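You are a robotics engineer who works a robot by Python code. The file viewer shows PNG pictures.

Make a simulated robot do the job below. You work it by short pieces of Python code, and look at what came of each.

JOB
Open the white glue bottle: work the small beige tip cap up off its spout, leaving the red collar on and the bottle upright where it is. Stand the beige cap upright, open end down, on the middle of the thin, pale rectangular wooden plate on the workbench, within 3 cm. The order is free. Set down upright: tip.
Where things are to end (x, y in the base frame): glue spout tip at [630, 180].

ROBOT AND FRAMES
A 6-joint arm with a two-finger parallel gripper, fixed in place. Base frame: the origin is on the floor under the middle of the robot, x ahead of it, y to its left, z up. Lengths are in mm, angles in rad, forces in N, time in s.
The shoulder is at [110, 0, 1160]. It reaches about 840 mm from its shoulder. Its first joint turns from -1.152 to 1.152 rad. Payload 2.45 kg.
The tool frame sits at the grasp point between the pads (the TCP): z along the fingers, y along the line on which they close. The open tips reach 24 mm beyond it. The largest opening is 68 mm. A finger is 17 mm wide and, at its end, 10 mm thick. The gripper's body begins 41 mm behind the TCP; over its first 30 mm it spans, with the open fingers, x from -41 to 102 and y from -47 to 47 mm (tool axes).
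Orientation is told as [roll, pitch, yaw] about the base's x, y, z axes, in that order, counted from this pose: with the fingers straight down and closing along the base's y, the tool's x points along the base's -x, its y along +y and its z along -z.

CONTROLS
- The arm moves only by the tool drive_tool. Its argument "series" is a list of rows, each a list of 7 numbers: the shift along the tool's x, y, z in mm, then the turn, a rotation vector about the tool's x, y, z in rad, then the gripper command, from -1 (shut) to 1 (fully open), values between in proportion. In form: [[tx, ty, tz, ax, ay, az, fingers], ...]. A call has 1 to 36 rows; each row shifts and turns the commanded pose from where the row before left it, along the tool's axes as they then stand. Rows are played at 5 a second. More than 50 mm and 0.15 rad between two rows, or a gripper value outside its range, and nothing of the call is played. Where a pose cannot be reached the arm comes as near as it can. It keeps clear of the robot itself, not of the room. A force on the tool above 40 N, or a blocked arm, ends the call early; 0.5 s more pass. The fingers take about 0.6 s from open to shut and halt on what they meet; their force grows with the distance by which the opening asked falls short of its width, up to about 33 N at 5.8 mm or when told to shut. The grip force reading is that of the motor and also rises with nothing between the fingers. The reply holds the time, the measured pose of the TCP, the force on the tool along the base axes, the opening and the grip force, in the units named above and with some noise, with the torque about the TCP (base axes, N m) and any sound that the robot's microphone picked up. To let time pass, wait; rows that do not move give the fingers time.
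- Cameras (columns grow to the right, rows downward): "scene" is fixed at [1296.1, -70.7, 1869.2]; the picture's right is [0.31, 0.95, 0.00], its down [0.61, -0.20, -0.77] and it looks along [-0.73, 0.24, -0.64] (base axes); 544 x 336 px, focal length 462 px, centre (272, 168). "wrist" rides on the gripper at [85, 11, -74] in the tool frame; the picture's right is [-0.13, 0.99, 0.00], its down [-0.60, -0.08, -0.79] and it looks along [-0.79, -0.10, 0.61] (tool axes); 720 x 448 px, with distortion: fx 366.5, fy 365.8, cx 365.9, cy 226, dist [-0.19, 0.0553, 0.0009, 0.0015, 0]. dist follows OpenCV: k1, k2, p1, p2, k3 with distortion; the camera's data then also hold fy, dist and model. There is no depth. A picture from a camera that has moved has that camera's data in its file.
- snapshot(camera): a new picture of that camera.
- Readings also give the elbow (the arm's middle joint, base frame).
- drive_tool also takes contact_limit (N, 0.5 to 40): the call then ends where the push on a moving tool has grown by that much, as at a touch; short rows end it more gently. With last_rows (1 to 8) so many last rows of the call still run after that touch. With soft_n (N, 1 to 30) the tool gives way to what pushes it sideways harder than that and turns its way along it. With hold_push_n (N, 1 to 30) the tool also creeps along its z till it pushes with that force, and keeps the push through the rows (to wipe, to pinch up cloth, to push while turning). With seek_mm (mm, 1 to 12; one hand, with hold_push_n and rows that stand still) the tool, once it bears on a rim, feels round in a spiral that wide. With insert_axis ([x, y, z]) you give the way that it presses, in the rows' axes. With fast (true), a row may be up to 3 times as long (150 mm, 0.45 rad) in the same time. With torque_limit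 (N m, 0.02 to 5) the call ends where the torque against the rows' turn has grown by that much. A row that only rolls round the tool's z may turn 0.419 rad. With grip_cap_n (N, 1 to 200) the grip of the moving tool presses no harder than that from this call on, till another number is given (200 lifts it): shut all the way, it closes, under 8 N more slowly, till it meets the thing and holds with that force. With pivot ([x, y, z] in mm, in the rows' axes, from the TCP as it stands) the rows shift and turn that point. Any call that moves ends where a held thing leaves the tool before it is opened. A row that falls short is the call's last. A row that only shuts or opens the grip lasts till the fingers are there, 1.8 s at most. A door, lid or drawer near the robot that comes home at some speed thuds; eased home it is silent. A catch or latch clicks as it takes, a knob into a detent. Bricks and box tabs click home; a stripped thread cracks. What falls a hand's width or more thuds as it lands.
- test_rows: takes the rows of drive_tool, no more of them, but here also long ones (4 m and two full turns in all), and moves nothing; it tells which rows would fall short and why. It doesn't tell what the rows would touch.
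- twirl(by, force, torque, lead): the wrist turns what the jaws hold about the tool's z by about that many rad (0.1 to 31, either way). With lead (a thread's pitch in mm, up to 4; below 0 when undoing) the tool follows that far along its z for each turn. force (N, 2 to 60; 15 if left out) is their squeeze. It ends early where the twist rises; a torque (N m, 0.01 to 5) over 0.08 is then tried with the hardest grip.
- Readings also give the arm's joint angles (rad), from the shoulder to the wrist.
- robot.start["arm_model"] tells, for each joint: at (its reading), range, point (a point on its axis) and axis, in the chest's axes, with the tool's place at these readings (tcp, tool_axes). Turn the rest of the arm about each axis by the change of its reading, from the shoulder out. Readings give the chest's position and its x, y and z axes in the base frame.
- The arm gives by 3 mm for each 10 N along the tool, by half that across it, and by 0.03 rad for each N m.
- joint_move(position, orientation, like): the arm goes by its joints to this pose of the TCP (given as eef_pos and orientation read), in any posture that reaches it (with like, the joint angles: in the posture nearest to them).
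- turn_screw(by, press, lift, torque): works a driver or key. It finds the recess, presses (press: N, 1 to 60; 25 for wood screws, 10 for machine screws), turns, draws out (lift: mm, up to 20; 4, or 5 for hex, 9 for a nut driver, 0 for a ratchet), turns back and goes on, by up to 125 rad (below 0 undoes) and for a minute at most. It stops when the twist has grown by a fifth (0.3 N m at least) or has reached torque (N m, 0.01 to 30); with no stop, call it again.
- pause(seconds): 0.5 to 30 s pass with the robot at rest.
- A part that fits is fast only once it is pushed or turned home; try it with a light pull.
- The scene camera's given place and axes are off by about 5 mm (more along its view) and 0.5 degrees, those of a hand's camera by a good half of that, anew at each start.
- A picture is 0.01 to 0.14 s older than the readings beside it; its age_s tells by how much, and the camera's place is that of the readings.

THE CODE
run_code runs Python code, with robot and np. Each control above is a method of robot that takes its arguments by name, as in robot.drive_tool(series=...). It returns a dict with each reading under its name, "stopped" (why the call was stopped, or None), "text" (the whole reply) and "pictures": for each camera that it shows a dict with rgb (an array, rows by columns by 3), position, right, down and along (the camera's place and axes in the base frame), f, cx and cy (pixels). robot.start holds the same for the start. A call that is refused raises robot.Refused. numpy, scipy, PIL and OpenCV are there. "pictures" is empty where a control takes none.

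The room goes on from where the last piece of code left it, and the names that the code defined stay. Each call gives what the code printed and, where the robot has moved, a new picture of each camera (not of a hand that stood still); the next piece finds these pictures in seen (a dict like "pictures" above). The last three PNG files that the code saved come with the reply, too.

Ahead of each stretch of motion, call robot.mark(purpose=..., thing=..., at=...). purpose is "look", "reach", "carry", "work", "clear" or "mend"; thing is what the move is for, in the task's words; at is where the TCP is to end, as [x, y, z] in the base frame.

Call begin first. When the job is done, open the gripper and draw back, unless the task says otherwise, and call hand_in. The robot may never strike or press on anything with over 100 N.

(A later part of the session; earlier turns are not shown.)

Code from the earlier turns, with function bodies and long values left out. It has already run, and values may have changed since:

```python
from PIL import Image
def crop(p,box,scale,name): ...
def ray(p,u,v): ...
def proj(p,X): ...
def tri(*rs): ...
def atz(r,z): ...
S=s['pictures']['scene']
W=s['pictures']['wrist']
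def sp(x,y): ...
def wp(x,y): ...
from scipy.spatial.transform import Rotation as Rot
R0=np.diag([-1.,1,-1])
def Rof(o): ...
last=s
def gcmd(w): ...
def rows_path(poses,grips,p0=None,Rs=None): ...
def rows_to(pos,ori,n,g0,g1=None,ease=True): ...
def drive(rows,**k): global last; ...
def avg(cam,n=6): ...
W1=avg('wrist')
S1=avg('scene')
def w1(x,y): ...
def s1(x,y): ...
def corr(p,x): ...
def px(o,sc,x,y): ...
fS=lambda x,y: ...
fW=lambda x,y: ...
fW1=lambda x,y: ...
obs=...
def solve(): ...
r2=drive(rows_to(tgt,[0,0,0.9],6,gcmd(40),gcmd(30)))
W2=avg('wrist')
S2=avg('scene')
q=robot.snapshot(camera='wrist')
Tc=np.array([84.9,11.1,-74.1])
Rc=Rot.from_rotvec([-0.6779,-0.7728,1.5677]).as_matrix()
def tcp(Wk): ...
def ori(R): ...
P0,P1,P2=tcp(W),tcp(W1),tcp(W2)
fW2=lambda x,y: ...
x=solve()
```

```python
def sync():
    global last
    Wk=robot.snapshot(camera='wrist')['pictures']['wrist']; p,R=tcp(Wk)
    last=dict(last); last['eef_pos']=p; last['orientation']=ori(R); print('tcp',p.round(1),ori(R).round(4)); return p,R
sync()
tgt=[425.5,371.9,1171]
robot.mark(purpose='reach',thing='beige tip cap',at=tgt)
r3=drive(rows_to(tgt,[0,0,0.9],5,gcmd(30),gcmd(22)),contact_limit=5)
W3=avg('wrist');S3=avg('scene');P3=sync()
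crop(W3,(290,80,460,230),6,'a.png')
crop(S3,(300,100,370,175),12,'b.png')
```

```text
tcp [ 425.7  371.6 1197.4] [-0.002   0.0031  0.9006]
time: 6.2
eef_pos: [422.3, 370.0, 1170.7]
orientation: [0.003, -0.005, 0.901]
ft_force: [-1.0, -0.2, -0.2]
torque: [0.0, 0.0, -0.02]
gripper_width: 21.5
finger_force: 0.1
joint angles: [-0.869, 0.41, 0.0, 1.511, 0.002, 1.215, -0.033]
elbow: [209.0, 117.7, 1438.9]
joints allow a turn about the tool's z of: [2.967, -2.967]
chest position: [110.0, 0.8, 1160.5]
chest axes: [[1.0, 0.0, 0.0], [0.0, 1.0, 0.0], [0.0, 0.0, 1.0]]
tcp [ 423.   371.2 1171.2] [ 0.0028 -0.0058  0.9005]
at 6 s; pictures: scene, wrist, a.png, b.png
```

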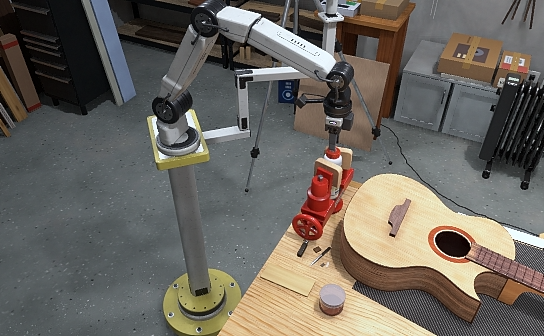

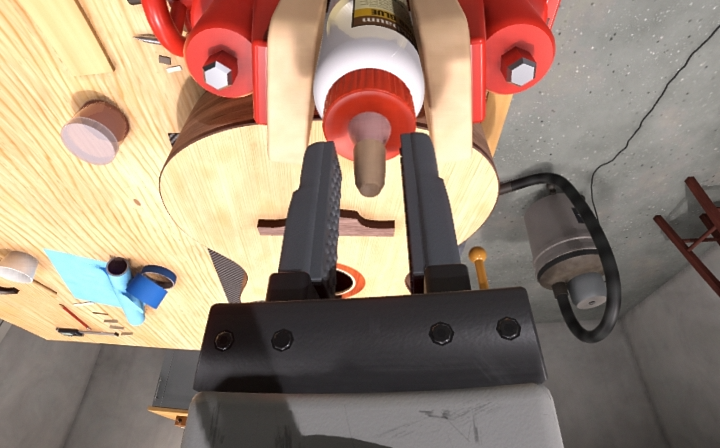

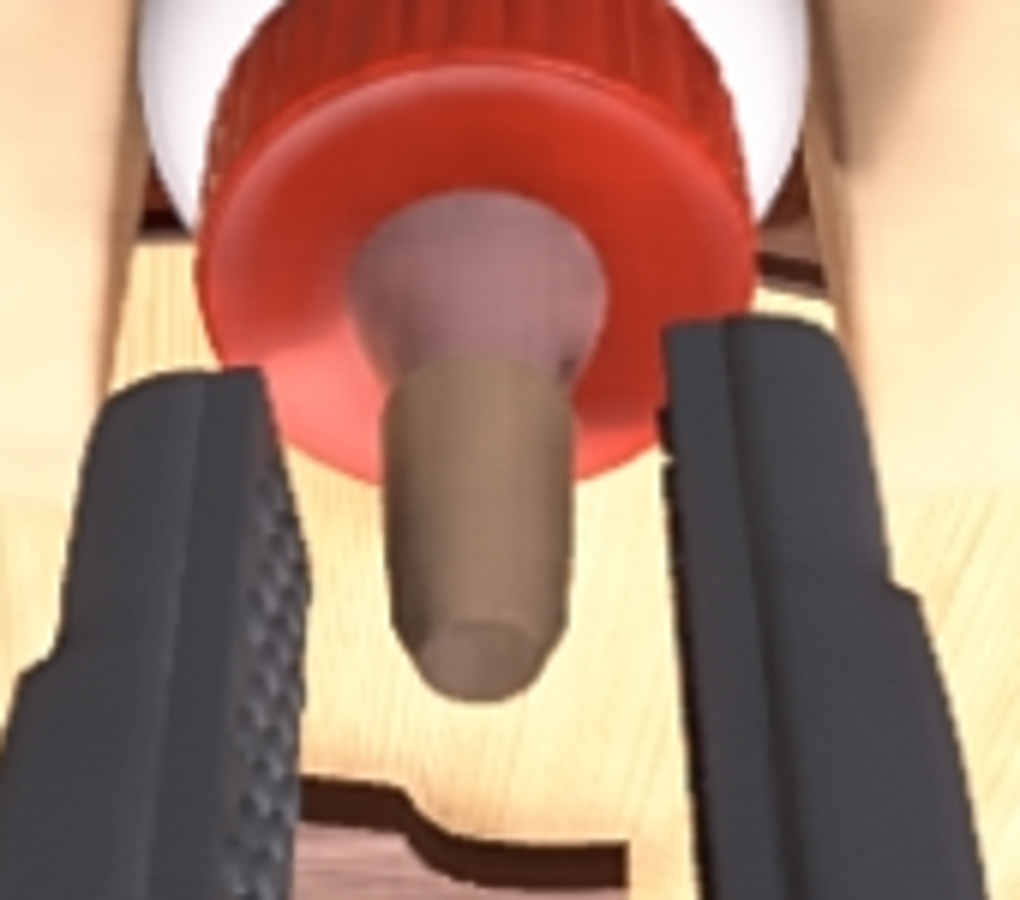

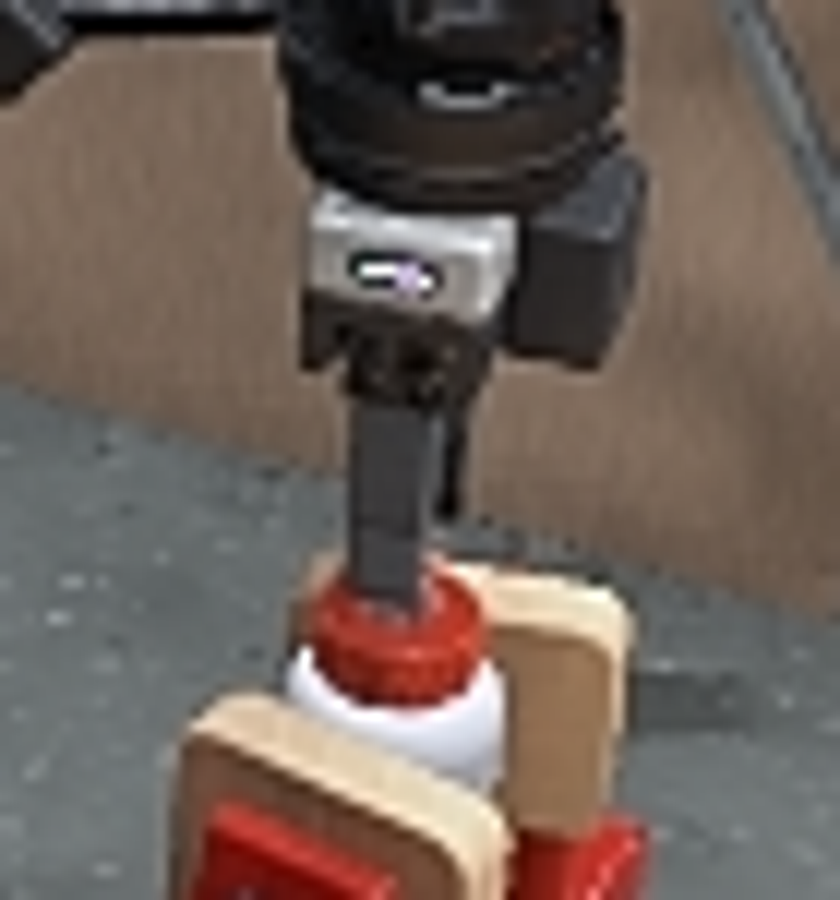

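```python
obs['top'].append(('W',W3,px((290,80),6,478,660)))
obs['collar'].append(('W',W3,px((290,80),6,478,293)))
x=solve()
names=list(obs); top=x[13+3*names.index('top'):][:3]; col=x[13+3*names.index('collar'):][:3]
print('top in tool',P3[1].T@(top-P3[0]),'collar',P3[1].T@(col-P3[0]))
Wc=corr(W3,x[6:12])
c=top[:2]; u=(Wc['position'][:2]-c);u/=np.linalg.norm(u); v=np.array([-u[1],u[0]])
for z in (1141,1142,1143,1144,1146):
    print(z,[((proj(Wc,[*(c+d*5.6),z])+.5-[290,80])*6).round() for d in (u,v,-v)])
for t in [(7.7,-10.8,24),(-7.7,-10.8,24),(7.7,10.8,24),(0,0,24),(0,0,8)]:
    print(t,((proj(Wc,P3[0]+P3[1]@np.array(t))+.5-[290,80])*6).round())
```

```text
cost 31.417942654528282 111 [ 1.1180e+00 -6.0620e-01  8.3160e-01  1.5000e-03 -6.6000e-03  1.7000e-03
 -1.4775e+00 -8.6560e-01 -1.6623e+00 -5.4000e-03  4.4000e-03 -8.0000e-04
  7.7656e+00]
c1 [602.1 114.7 922.8] [1.5 1.1 2.2]
c2 [692.6 207.6 924.6] [1.6 1.1 1.8]
c3 [656.1 240.5 927.1] [1.5 1.1 1.8]
knife [608.3 245.6 923.6] [1.4 1.  1.8]
sq [614.2 279.2 919.8] [1.4 1.  1.8]
wh [617.1 290.9 920.6] [1.4 1.  1.8]
mat [702.1 319.7 920.1] [1.7 1.2 1.8]
lid [732.2 250.9 963.5] [1.7 1.2 1.7]
top [ 425.2  372.6 1162.1] [0.7 0.7 1.1]
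collar [ 424.9  372.7 1129.2] [0.7 0.7 1.3]
bolt [ 472.6  318.8 1093.3] [0.9 0.6 1.3]
bolt2 [ 372.1  420.9 1090.8] [0.7 2.5 4.2]
[ 0.2 -0.1  0.1  0.2 -0.7  0.2 -0.6 -0.3 -0.7 -1.1  0.9 -0.2 -0.2  0.
 -0.  -0.  -0.   1.4 -0.1 -0.7 -0.7 -0.7  0.2 -0.1 -0.3 -1.3  0.8  1.8
 -0.3 -0.3  0.8 -0.1 -0.5 -1.2  0.  -0.  -0.1 -0.9  0.9  1.2 -0.   0.3
  0.1  0.2 -0.2 -0.5  0.3  0.1 -0.3  0.9 -0.   0.1 -0.3 -0.5  0.1 -0.2
 -0.6 -0.5 -0.  -0.5  0.2 -0.1  0.6  0.7 -0.1  0.  -0.2 -0.4  0.4 -0.
  0.4  0.3 -0.4  0.4  0.3  0.1  0.9  2.8 -1.4 -2.6  0.7  0.1 -0.   0.5
  1.1  2.4 -0.6 -2.4 -0.1 -0.   0.  -0.6  0.5  0.4 -0.3 -0.  -0.   0.
  0.  -0.8 -1.1 -0.5 -0.6  1.1  0.2  0.9 -0.1  0.8  0.1 -1.6  0. ]
top in tool [-2.40437447 -0.88713537  9.02984243] collar [-2.08723657 -0.69283242 41.97308061]
1141 [array([463., 342.]), array([373., 414.]), array([554., 412.])]
1142 [array([463., 353.]), array([373., 424.]), array([554., 422.])]
1143 [array([463., 363.]), array([372., 435.]), array([555., 433.])]
1144 [array([463., 374.]), array([372., 446.]), array([556., 444.])]
1146 [array([463., 396.]), array([371., 468.]), array([557., 466.])]
(7.7, -10.8, 24) [271. 369.]
(-7.7, -10.8, 24) [318. 559.]
(7.7, 10.8, 24) [649. 331.]
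(0, 0, 24) [475. 450.]
(0, 0, 8) [477. 646.]
at 6 s; pictures: none, as the robot has not moved
```

```python
robot.mark(purpose='reach',thing='beige tip cap',at=[425,372.5,1170.5])
r4=drive([[-1.8,0,0.7,0,0,0,gcmd(17)],[0,0,0,0,0,0,-1],[0,0,0,0,0,0,-1],[0,0,0,0,0,0,-1]],grip_cap_n=28)
W4=avg('wrist');P4=sync()
crop(W4,(290,80,460,230),6,'a.png')
```

```text
time: 7.3
eef_pos: [425.0, 373.1, 1170.4]
orientation: [0.003, -0.005, 0.901]
ft_force: [-0.6, -0.6, -0.3]
mean force: [-0.61, 0.16, 0.36]
torque: [0.01, 0.01, -0.01]
gripper_width: 11.1
finger_force: 28.2
joint angles: [-0.867, 0.417, 0.0, 1.501, 0.002, 1.218, -0.033]
elbow: [211.1, 116.5, 1437.4]
joints allow a turn about the tool's z of: [2.967, -2.967]
chest position: [110.0, 0.8, 1160.5]
chest axes: [[1.0, 0.0, 0.0], [0.0, 1.0, 0.0], [0.0, 0.0, 1.0]]
tcp [ 424.5  373.4 1169.8] [ 0.0027 -0.0044  0.9014]
at 7 s; pictures: scene, wrist, a.png
```

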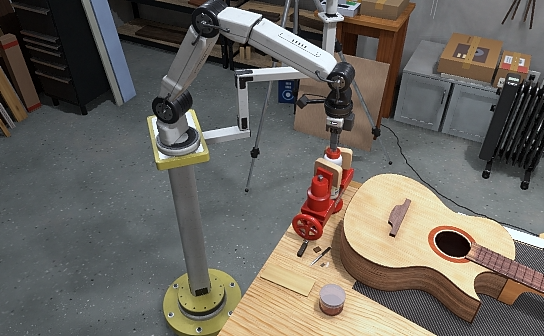

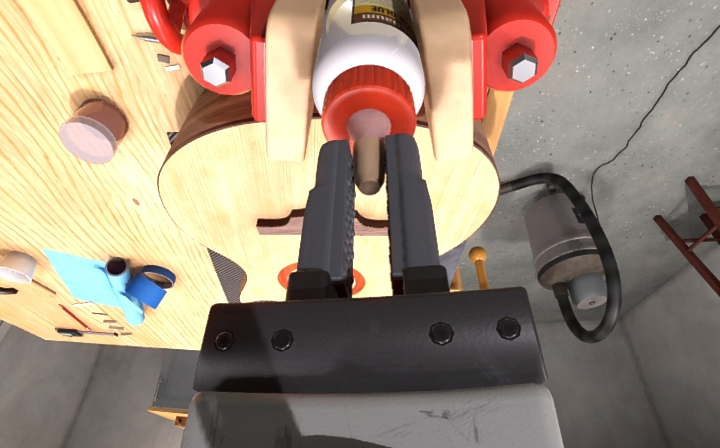

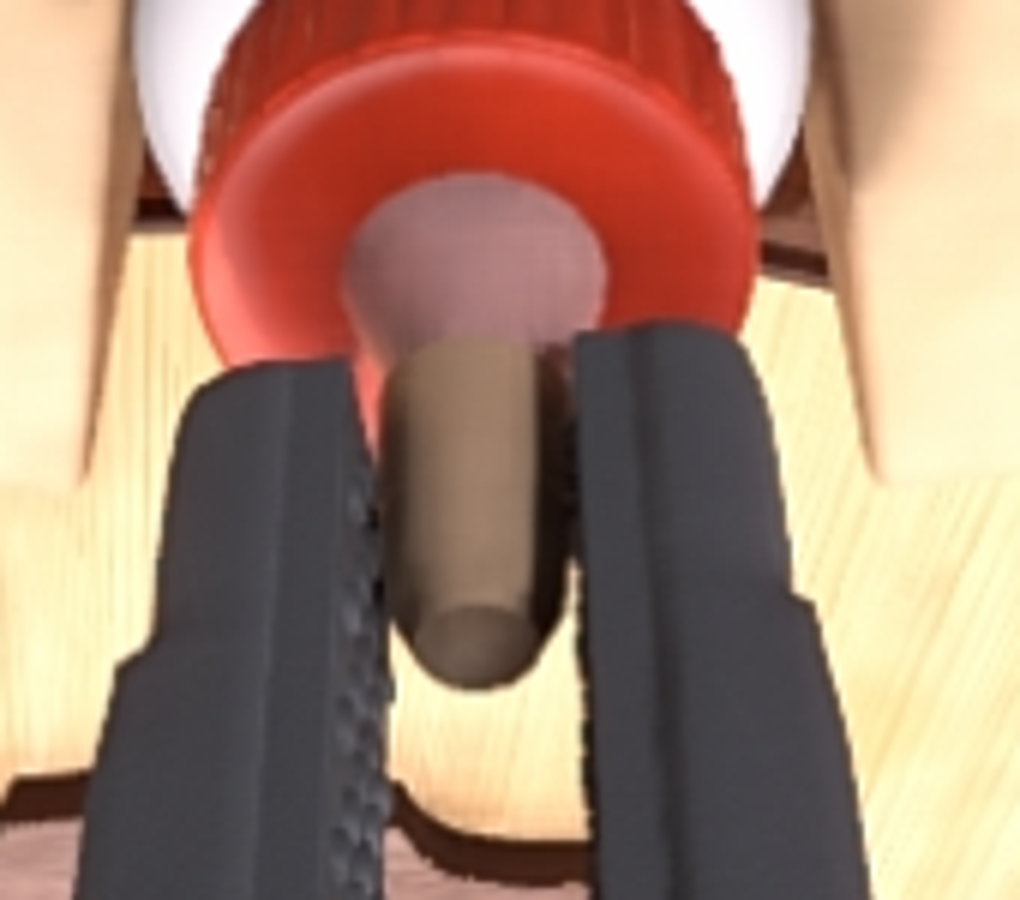

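```python
robot.mark(purpose='work',thing='beige tip cap',at=[425,372.5,1174.5])
rows=[[0,0,-0.5,0,0,a,-1] for a in (.1,.12,.1,-.1,-.15,-.15,-.1)]+[[0,0,-0.5,0,0,.18,-1]]
r5=drive(rows,contact_limit=16)
W5=avg('wrist');P5=sync()
crop(W5,(290,80,460,230),6,'a.png')
```

```text
time: 9.4
eef_pos: [424.8, 372.5, 1174.0]
orientation: [0.008, -0.004, 0.898]
ft_force: [-0.2, 0.2, -1.8]
torque: [-0.03, 0.01, 0.03]
gripper_width: 11.1
finger_force: 28.4
joint angles: [-0.866, 0.417, 0.0, 1.491, 0.007, 1.23, -0.035]
elbow: [211.1, 116.5, 1437.4]
joints allow a turn about the tool's z of: [2.967, -2.967]
chest position: [110.0, 0.8, 1160.5]
chest axes: [[1.0, 0.0, 0.0], [0.0, 1.0, 0.0], [0.0, 0.0, 1.0]]
tcp [ 425.5  373.4 1173.8] [ 0.0072 -0.002   0.9001]
at 9 s; pictures: scene, wrist, a.png
```

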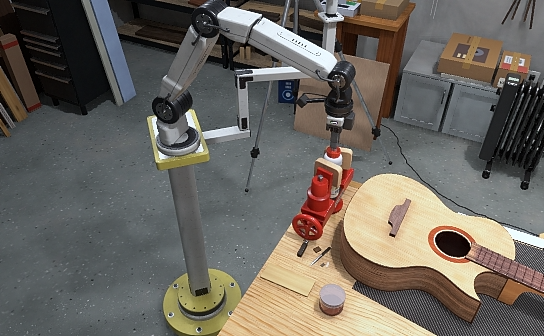

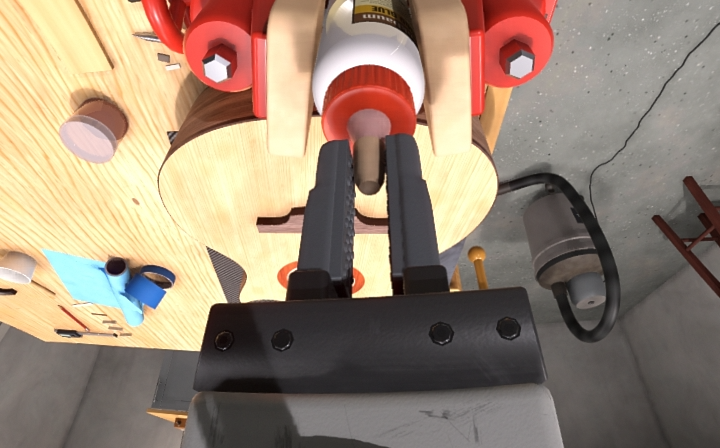

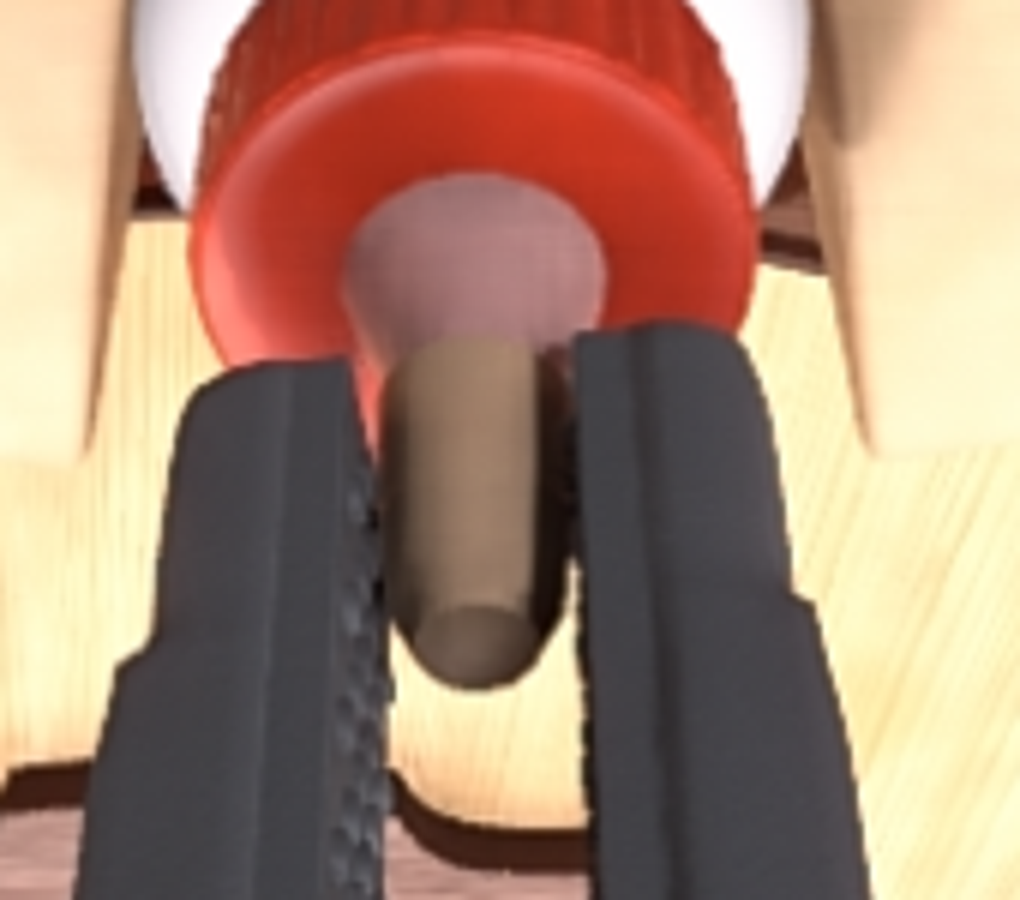

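```python
S5=avg('scene',12)
def side(ps,box,sc,name):
    ims=[Image.fromarray(np.asarray(p['rgb']).astype(np.uint8)).crop(box) for p in ps]
    w,h=ims[0].size
    if w>h:
        o=Image.new('RGB',(w*sc,h*sc*len(ims)))
        for i,m in enumerate(ims): o.paste(m.resize((w*sc,h*sc),Image.LANCZOS),(0,i*h*sc))
    else:
        o=Image.new('RGB',(w*sc*len(ims),h*sc))
        for i,m in enumerate(ims): o.paste(m.resize((w*sc,h*sc),Image.LANCZOS),(i*w*sc,0))
    o.save(name)
side([W4,W5],(240,0,500,130),5,'a.png')
side([S1,S5],(285,130,365,265),9,'b.png')
crop(W1,(160,0,520,140),4,'c.png')
```

```text
at 9 s; pictures: a.png, b.png, c.png
```

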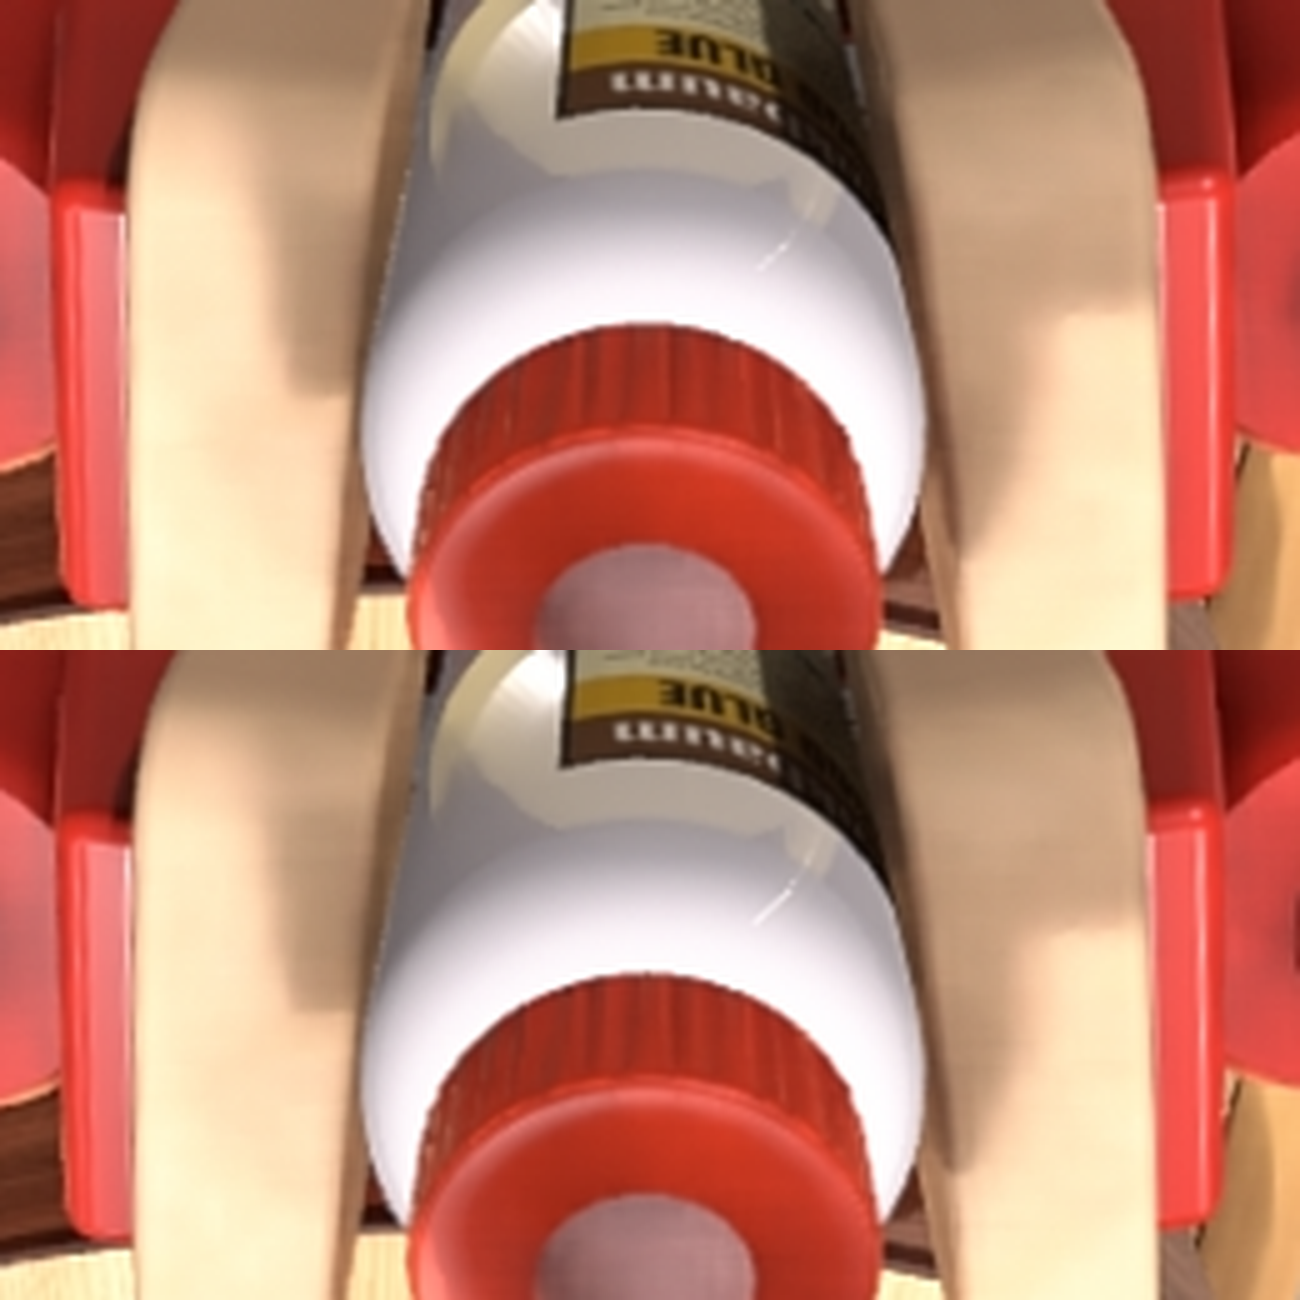

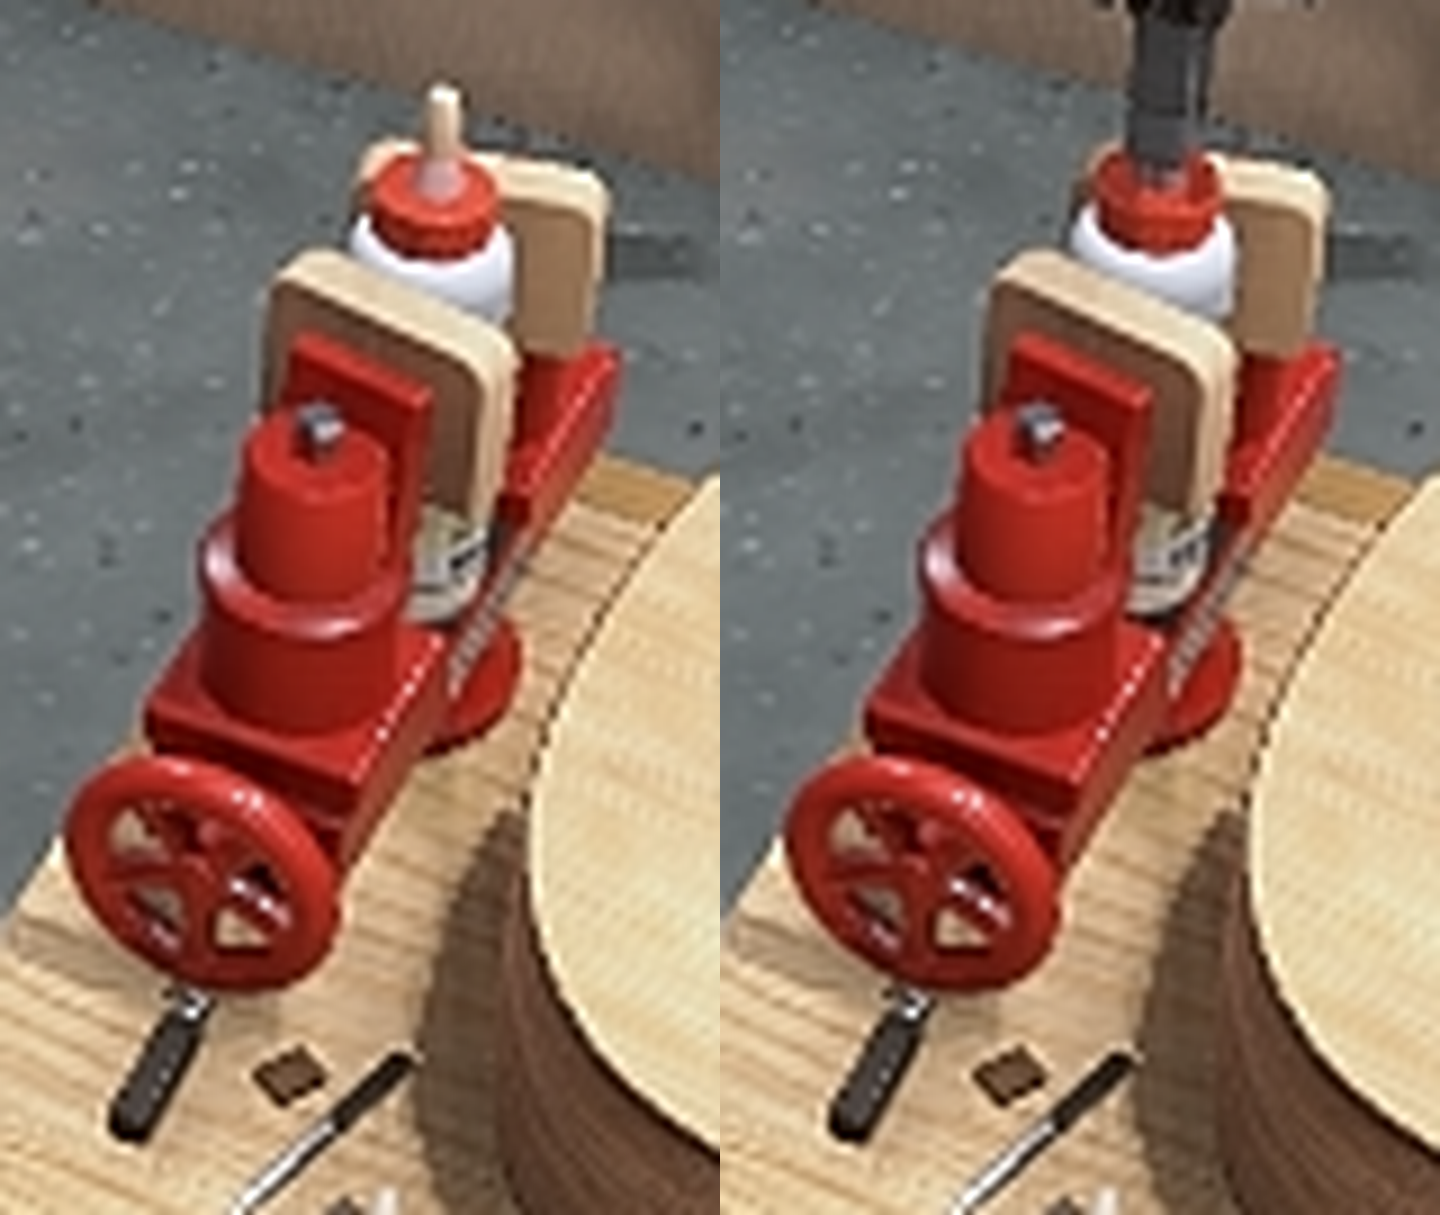

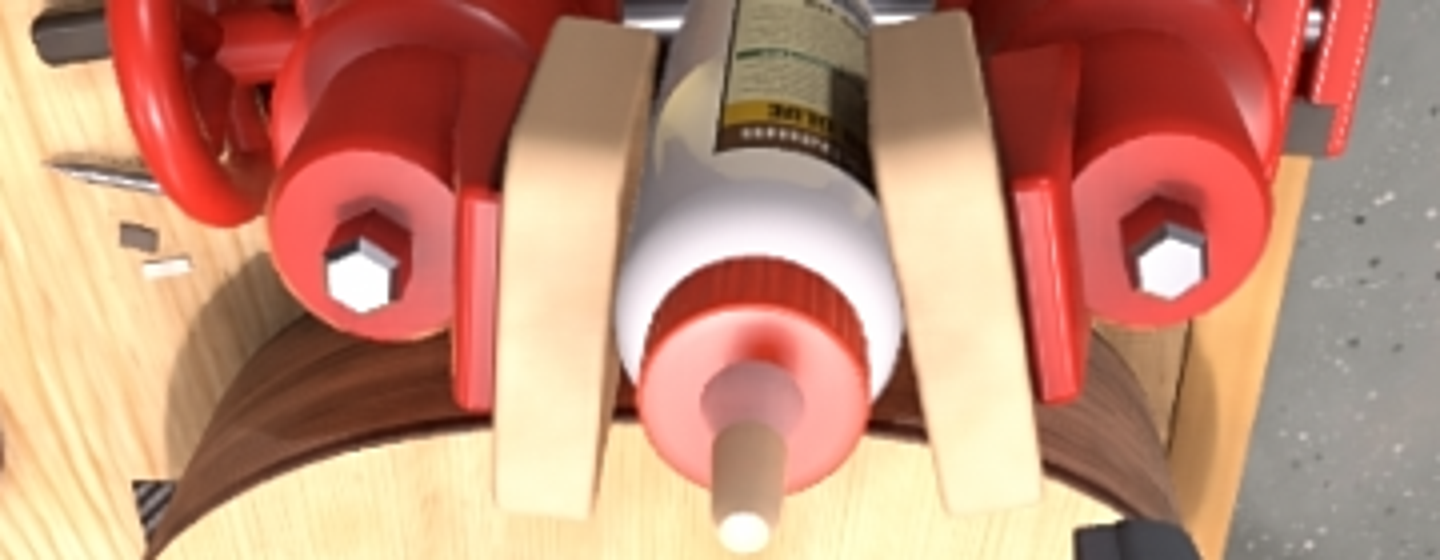

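```python
nrm=np.array([.707,-.707,0]); tng=np.array([.707,.707,0]); up=np.array([0,0,1.])
Rn=Rof([0,0,0.9])
def row(d,rv=(0,0,0),g=-1,R=None):
    R=Rn if R is None else R
    return [float(a) for a in (*(R.T@np.array(d,float)),*(R.T@np.array(rv,float)),g)]
Z=[0,0,0,0,0,0,-1]
robot.mark(purpose='work',thing='beige tip cap (wedge the bottle against the vise jaw)',at=[427.5,370,1170.5])
r6=drive([row(-2*up),row(-1.6*up+.5*nrm),row(1.5*nrm,.005*tng),row(1.5*nrm,.005*tng),Z,Z,Z],contact_limit=14)
W6=avg('wrist');P6=sync()
side([W4,W6],(240,0,500,210),3,'a.png')
```

```text
time: 10.9
eef_pos: [425.8, 371.5, 1171.1]
orientation: [0.017, -0.006, 0.9]
ft_force: [-2.2, 3.0, 0.5]
mean force: [-2.1, 3.71, -0.3]
torque: [0.14, 0.09, 0.0]
gripper_width: 11.1
finger_force: 28.4
joint angles: [-0.859, 0.415, 0.0, 1.503, 0.016, 1.216, -0.045]
elbow: [211.5, 115.3, 1437.6]
joints allow a turn about the tool's z of: [2.967, -2.967]
chest position: [110.0, 0.9, 1160.5]
chest axes: [[1.0, 0.0, 0.0], [0.0, 1.0, -0.0001], [0.0, 0.0001, 1.0]]
tcp [ 426.7  372.1 1171.3] [ 0.0126 -0.0083  0.9007]
at 11 s; pictures: scene, wrist, a.png
```

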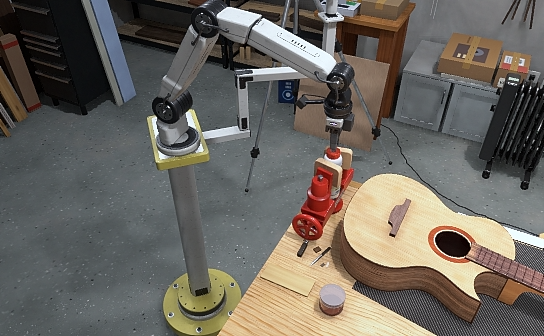

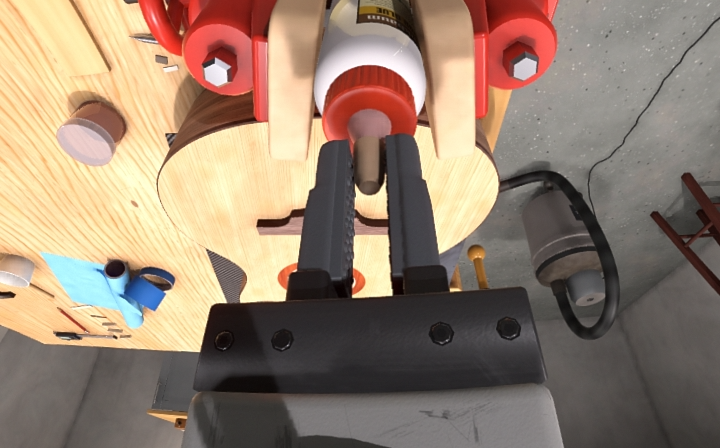

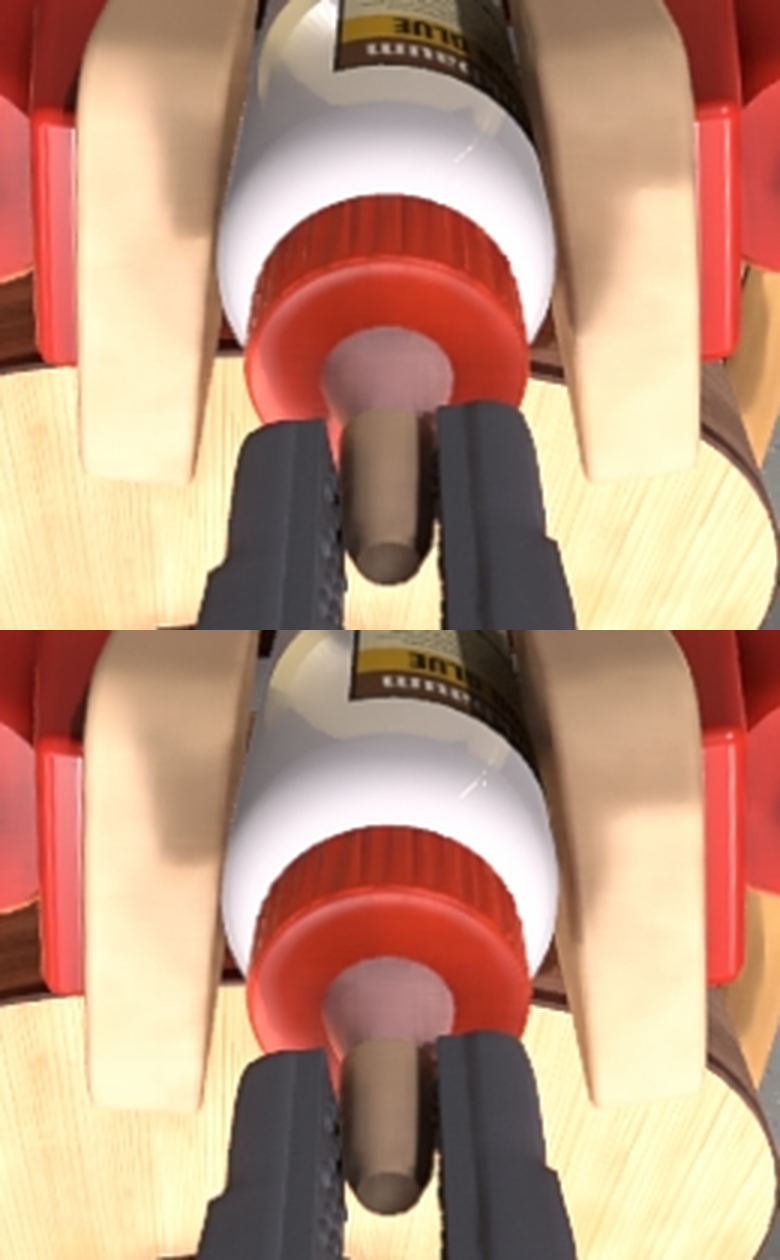

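```python
robot.mark(purpose='work',thing='beige tip cap',at=[427.5,370.5,1175])
r7=drive([row(1.8*nrm,.004*tng),row(1*up),row(1.5*up),row(1.5*up),Z,Z,Z],contact_limit=20)
W7=avg('wrist');P7=sync()
side([W6,W7],(240,0,500,210),3,'a.png')
```

```text
time: 12.6
eef_pos: [428.1, 368.0, 1176.4]
orientation: [0.017, -0.007, 0.9]
ft_force: [-0.6, 0.0, 1.3]
mean force: [-1.2, 1.74, 0.79]
torque: [0.01, 0.03, 0.0]
gripper_width: 11.1
finger_force: 28.5
joint angles: [-0.852, 0.408, 0.0, 1.501, 0.017, 1.225, -0.052]
elbow: [210.8, 113.1, 1440.4]
joints allow a turn about the tool's z of: [2.967, -2.967]
chest position: [110.0, 0.8, 1160.5]
chest axes: [[1.0, 0.0, 0.0], [0.0, 1.0, 0.0], [0.0, 0.0, 1.0]]
heard: pop
tcp [ 428.2  368.2 1174.9] [ 0.016  -0.0081  0.8986]
at 13 s; pictures: scene, wrist, a.png
```

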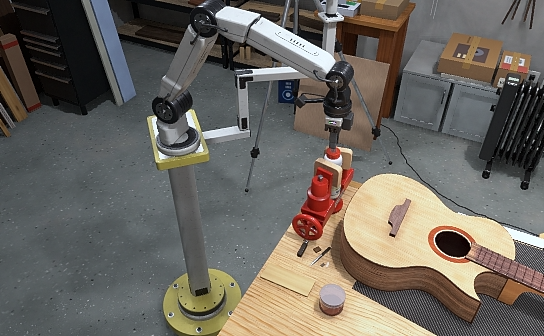

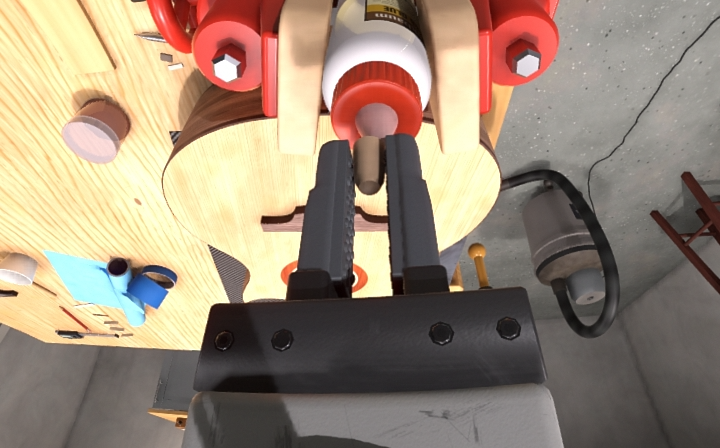

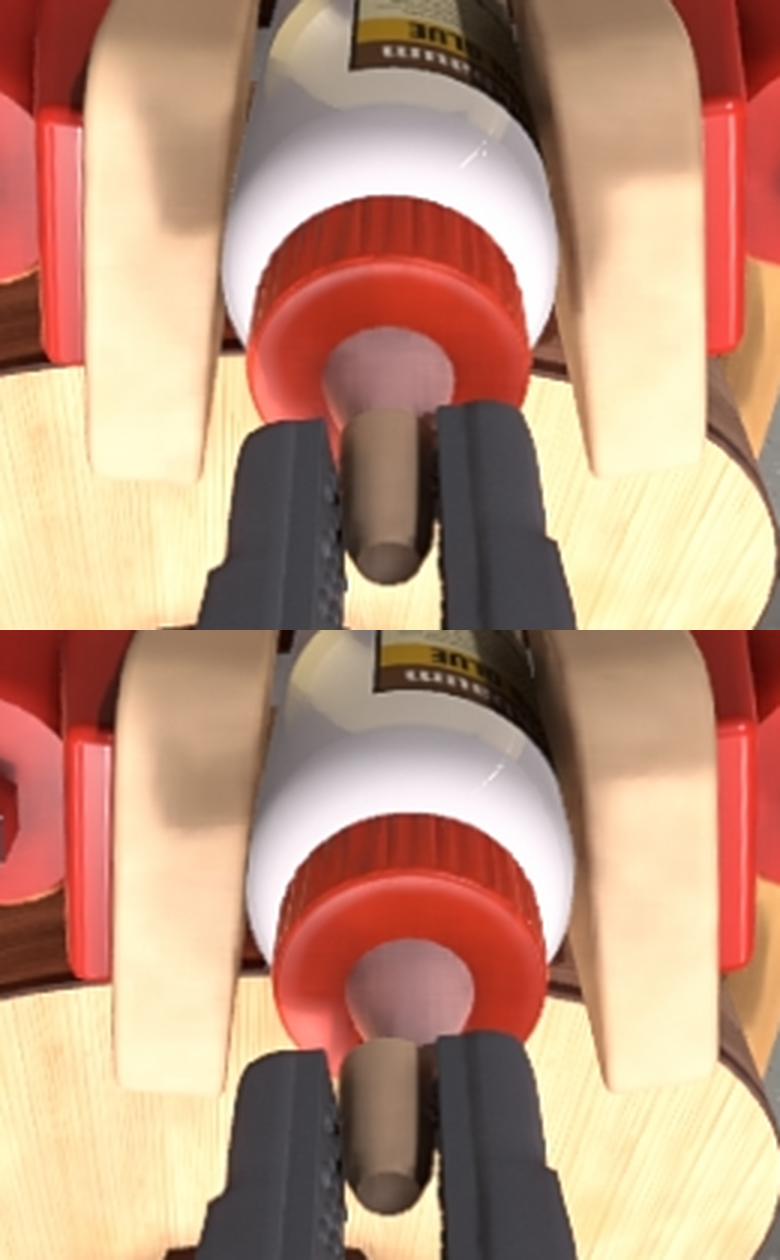

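```python
robot.mark(purpose='carry',thing='beige tip cap',at=[426,371,1205])
r8=drive([row(-1.8*nrm+2*up,-.005*tng),row(-1*nrm+4*up,-.005*tng),row(5*up,-.004*tng)]+[row(5*up)]*4,contact_limit=8)
W8=avg('wrist');S8=avg('scene');P8=sync()
crop(W8,(290,50,460,210),6,'a.png')
side([S1,S8],(300,110,365,220),9,'b.png')
```

```text
time: 14.4
eef_pos: [426.5, 370.8, 1206.2]
orientation: [0.003, -0.002, 0.899]
ft_force: [0.1, -0.2, 0.7]
torque: [0.02, 0.03, 0.0]
gripper_width: 11.1
finger_force: 27.7
joint angles: [-0.862, 0.393, 0.0, 1.433, 0.003, 1.316, -0.038]
elbow: [208.1, 110.6, 1443.6]
joints allow a turn about the tool's z of: [2.967, -2.967]
chest position: [110.0, 0.8, 1160.5]
chest axes: [[1.0, 0.0, 0.0], [0.0, 1.0, 0.0], [0.0, 0.0, 1.0]]
tcp [ 427.2  371.1 1205.8] [ 0.0028 -0.0018  0.8993]
at 14 s; pictures: scene, wrist, a.png, b.png
```

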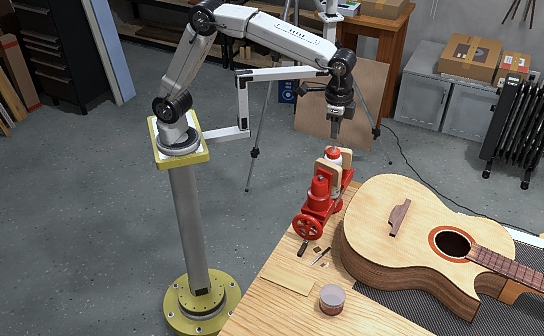

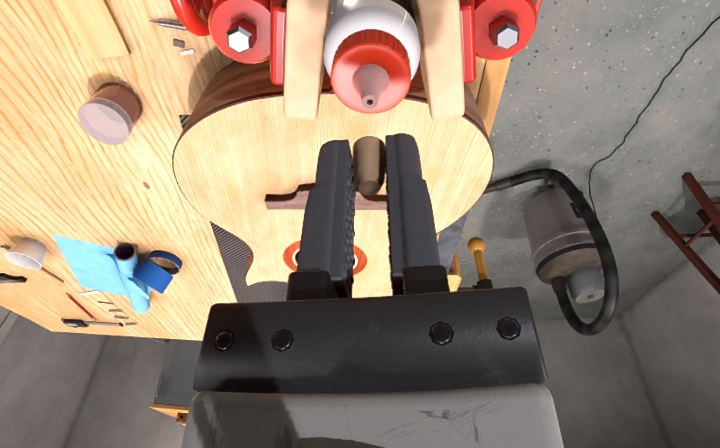

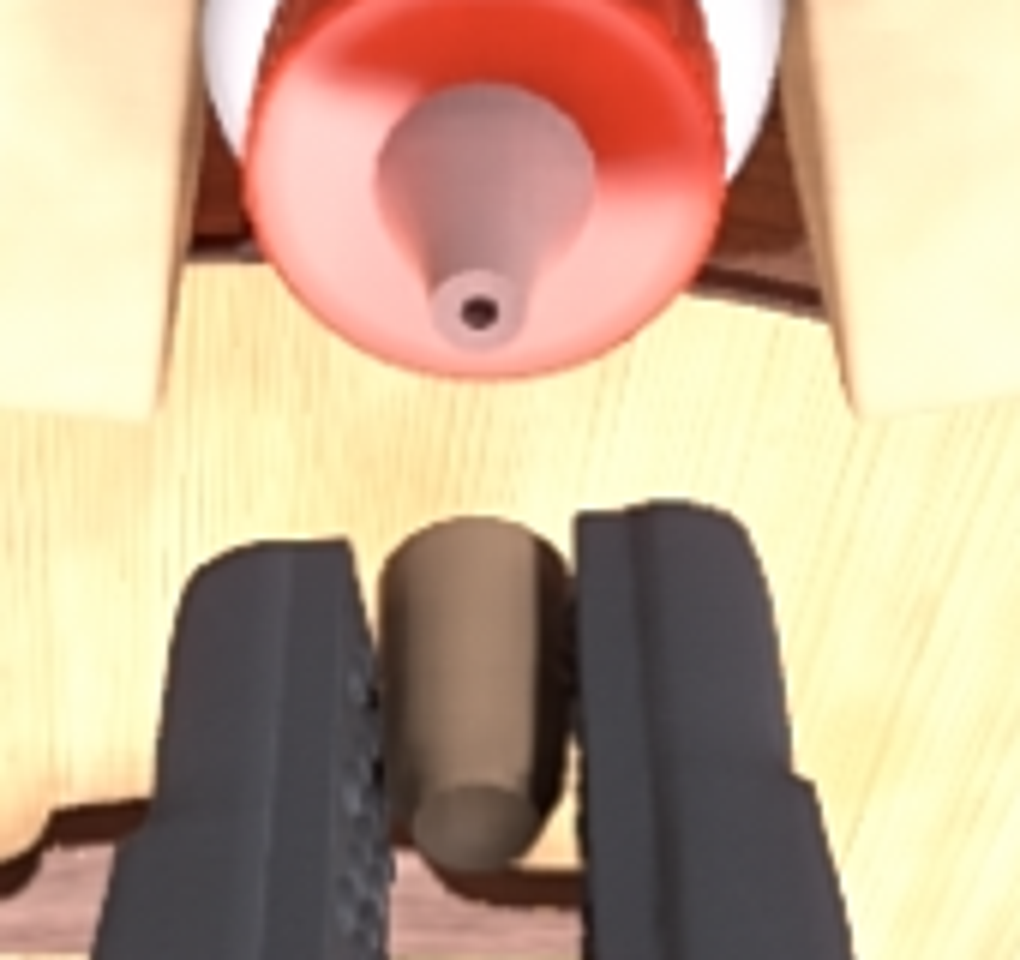

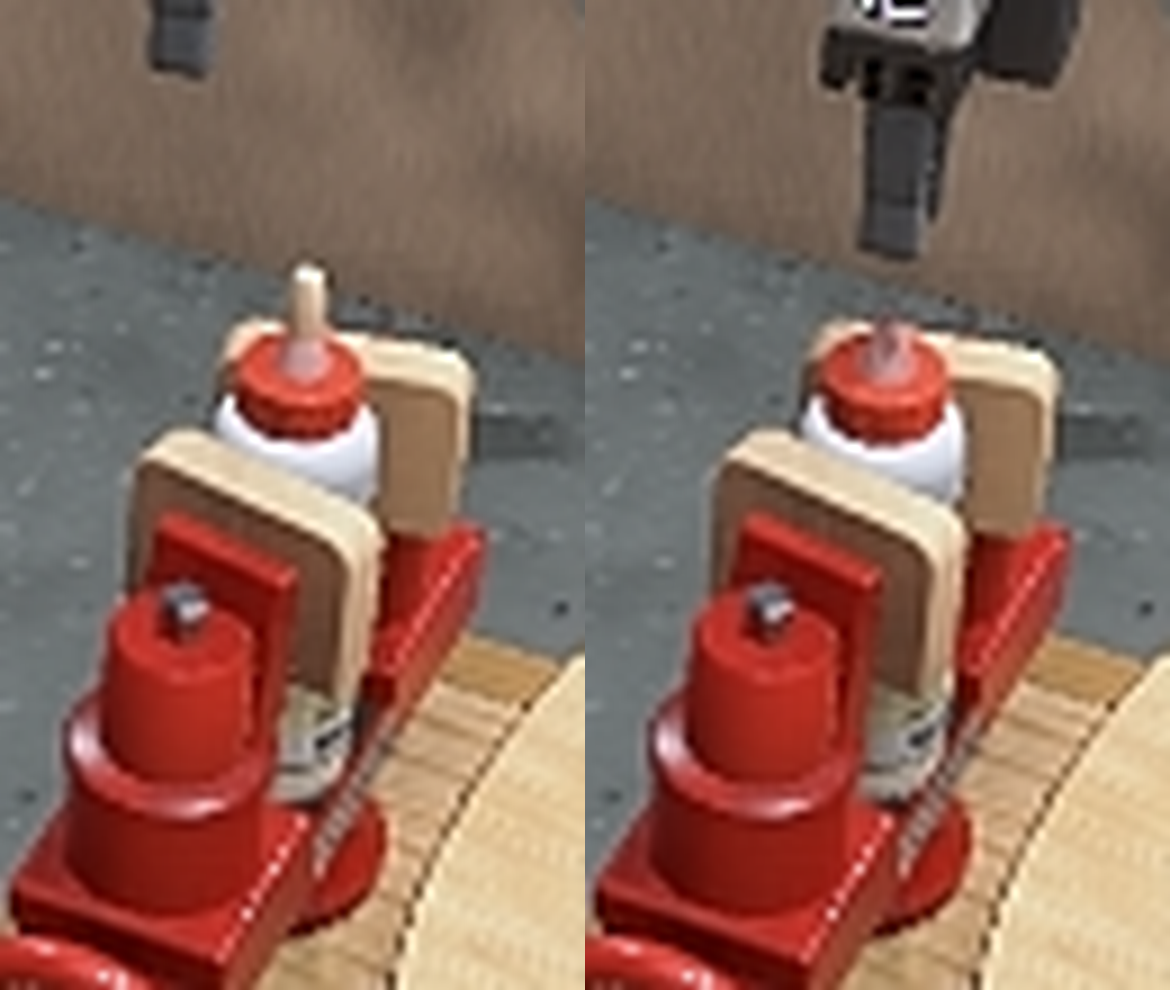

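```python
Sc=corr(S1,x[:6]);W1c=corr(W1,x[6:12])
crank=tri(ray(Sc,*px((285,130),9,128,1125)),ray(W1c,*px((70,0),6,600,58)))
print('crank end',crank)
assert np.linalg.norm(crank[0][:2]-[630,180])>45
B=np.array([[426.6,371,1206],[560,240,1215],[630,180,1150],[630,180,976]],float)
n=18; ts=(1-np.cos(np.pi*np.arange(1,n+1)/n))/2
Rs=Rof([0.003,-0.002,0.9])
poses=[((1-t)**3*B[0]+3*t*(1-t)**2*B[1]+3*t*t*(1-t)*B[2]+t**3*B[3],Rs) for t in ts]
rows=rows_path(poses,[-1]*n,B[0],Rs)
print(max(np.linalg.norm(r[:3]) for r in rows),robot.test_rows(series=rows)['text'])
robot.mark(purpose='carry',thing='beige tip cap',at=[630,180,976])
r9=drive(rows)
W9=avg('wrist');S9=avg('scene');P9=sync()
crop(W9,(200,20,560,260),3,'a.png')
crop(S9,(240,190,360,320),8,'b.png')
```

```text
crank end (array([570.6, 229.7, 927.4]), [0.1, 0.1])
32.529811848857605 every row is in reach
time: 18.4
eef_pos: [628.9, 179.6, 973.7]
orientation: [0.003, -0.002, 0.899]
ft_force: [-0.6, -0.6, -0.5]
torque: [0.0, -0.01, 0.01]
gripper_width: 11.1
finger_force: 27.7
joint angles: [-0.332, 0.878, 0.0, 1.354, 0.005, 0.909, -0.572]
elbow: [355.8, 84.6, 1339.6]
joints allow a turn about the tool's z of: [3.491, -2.443]
chest position: [110.0, 0.8, 1160.5]
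chest axes: [[1.0, 0.0, 0.0], [0.0, 1.0, 0.0], [0.0, 0.0, 1.0]]
tcp [630.7 180.2 975.3] [ 0.0039 -0.0022  0.8993]
at 18 s; pictures: scene, wrist, a.png, b.png
```

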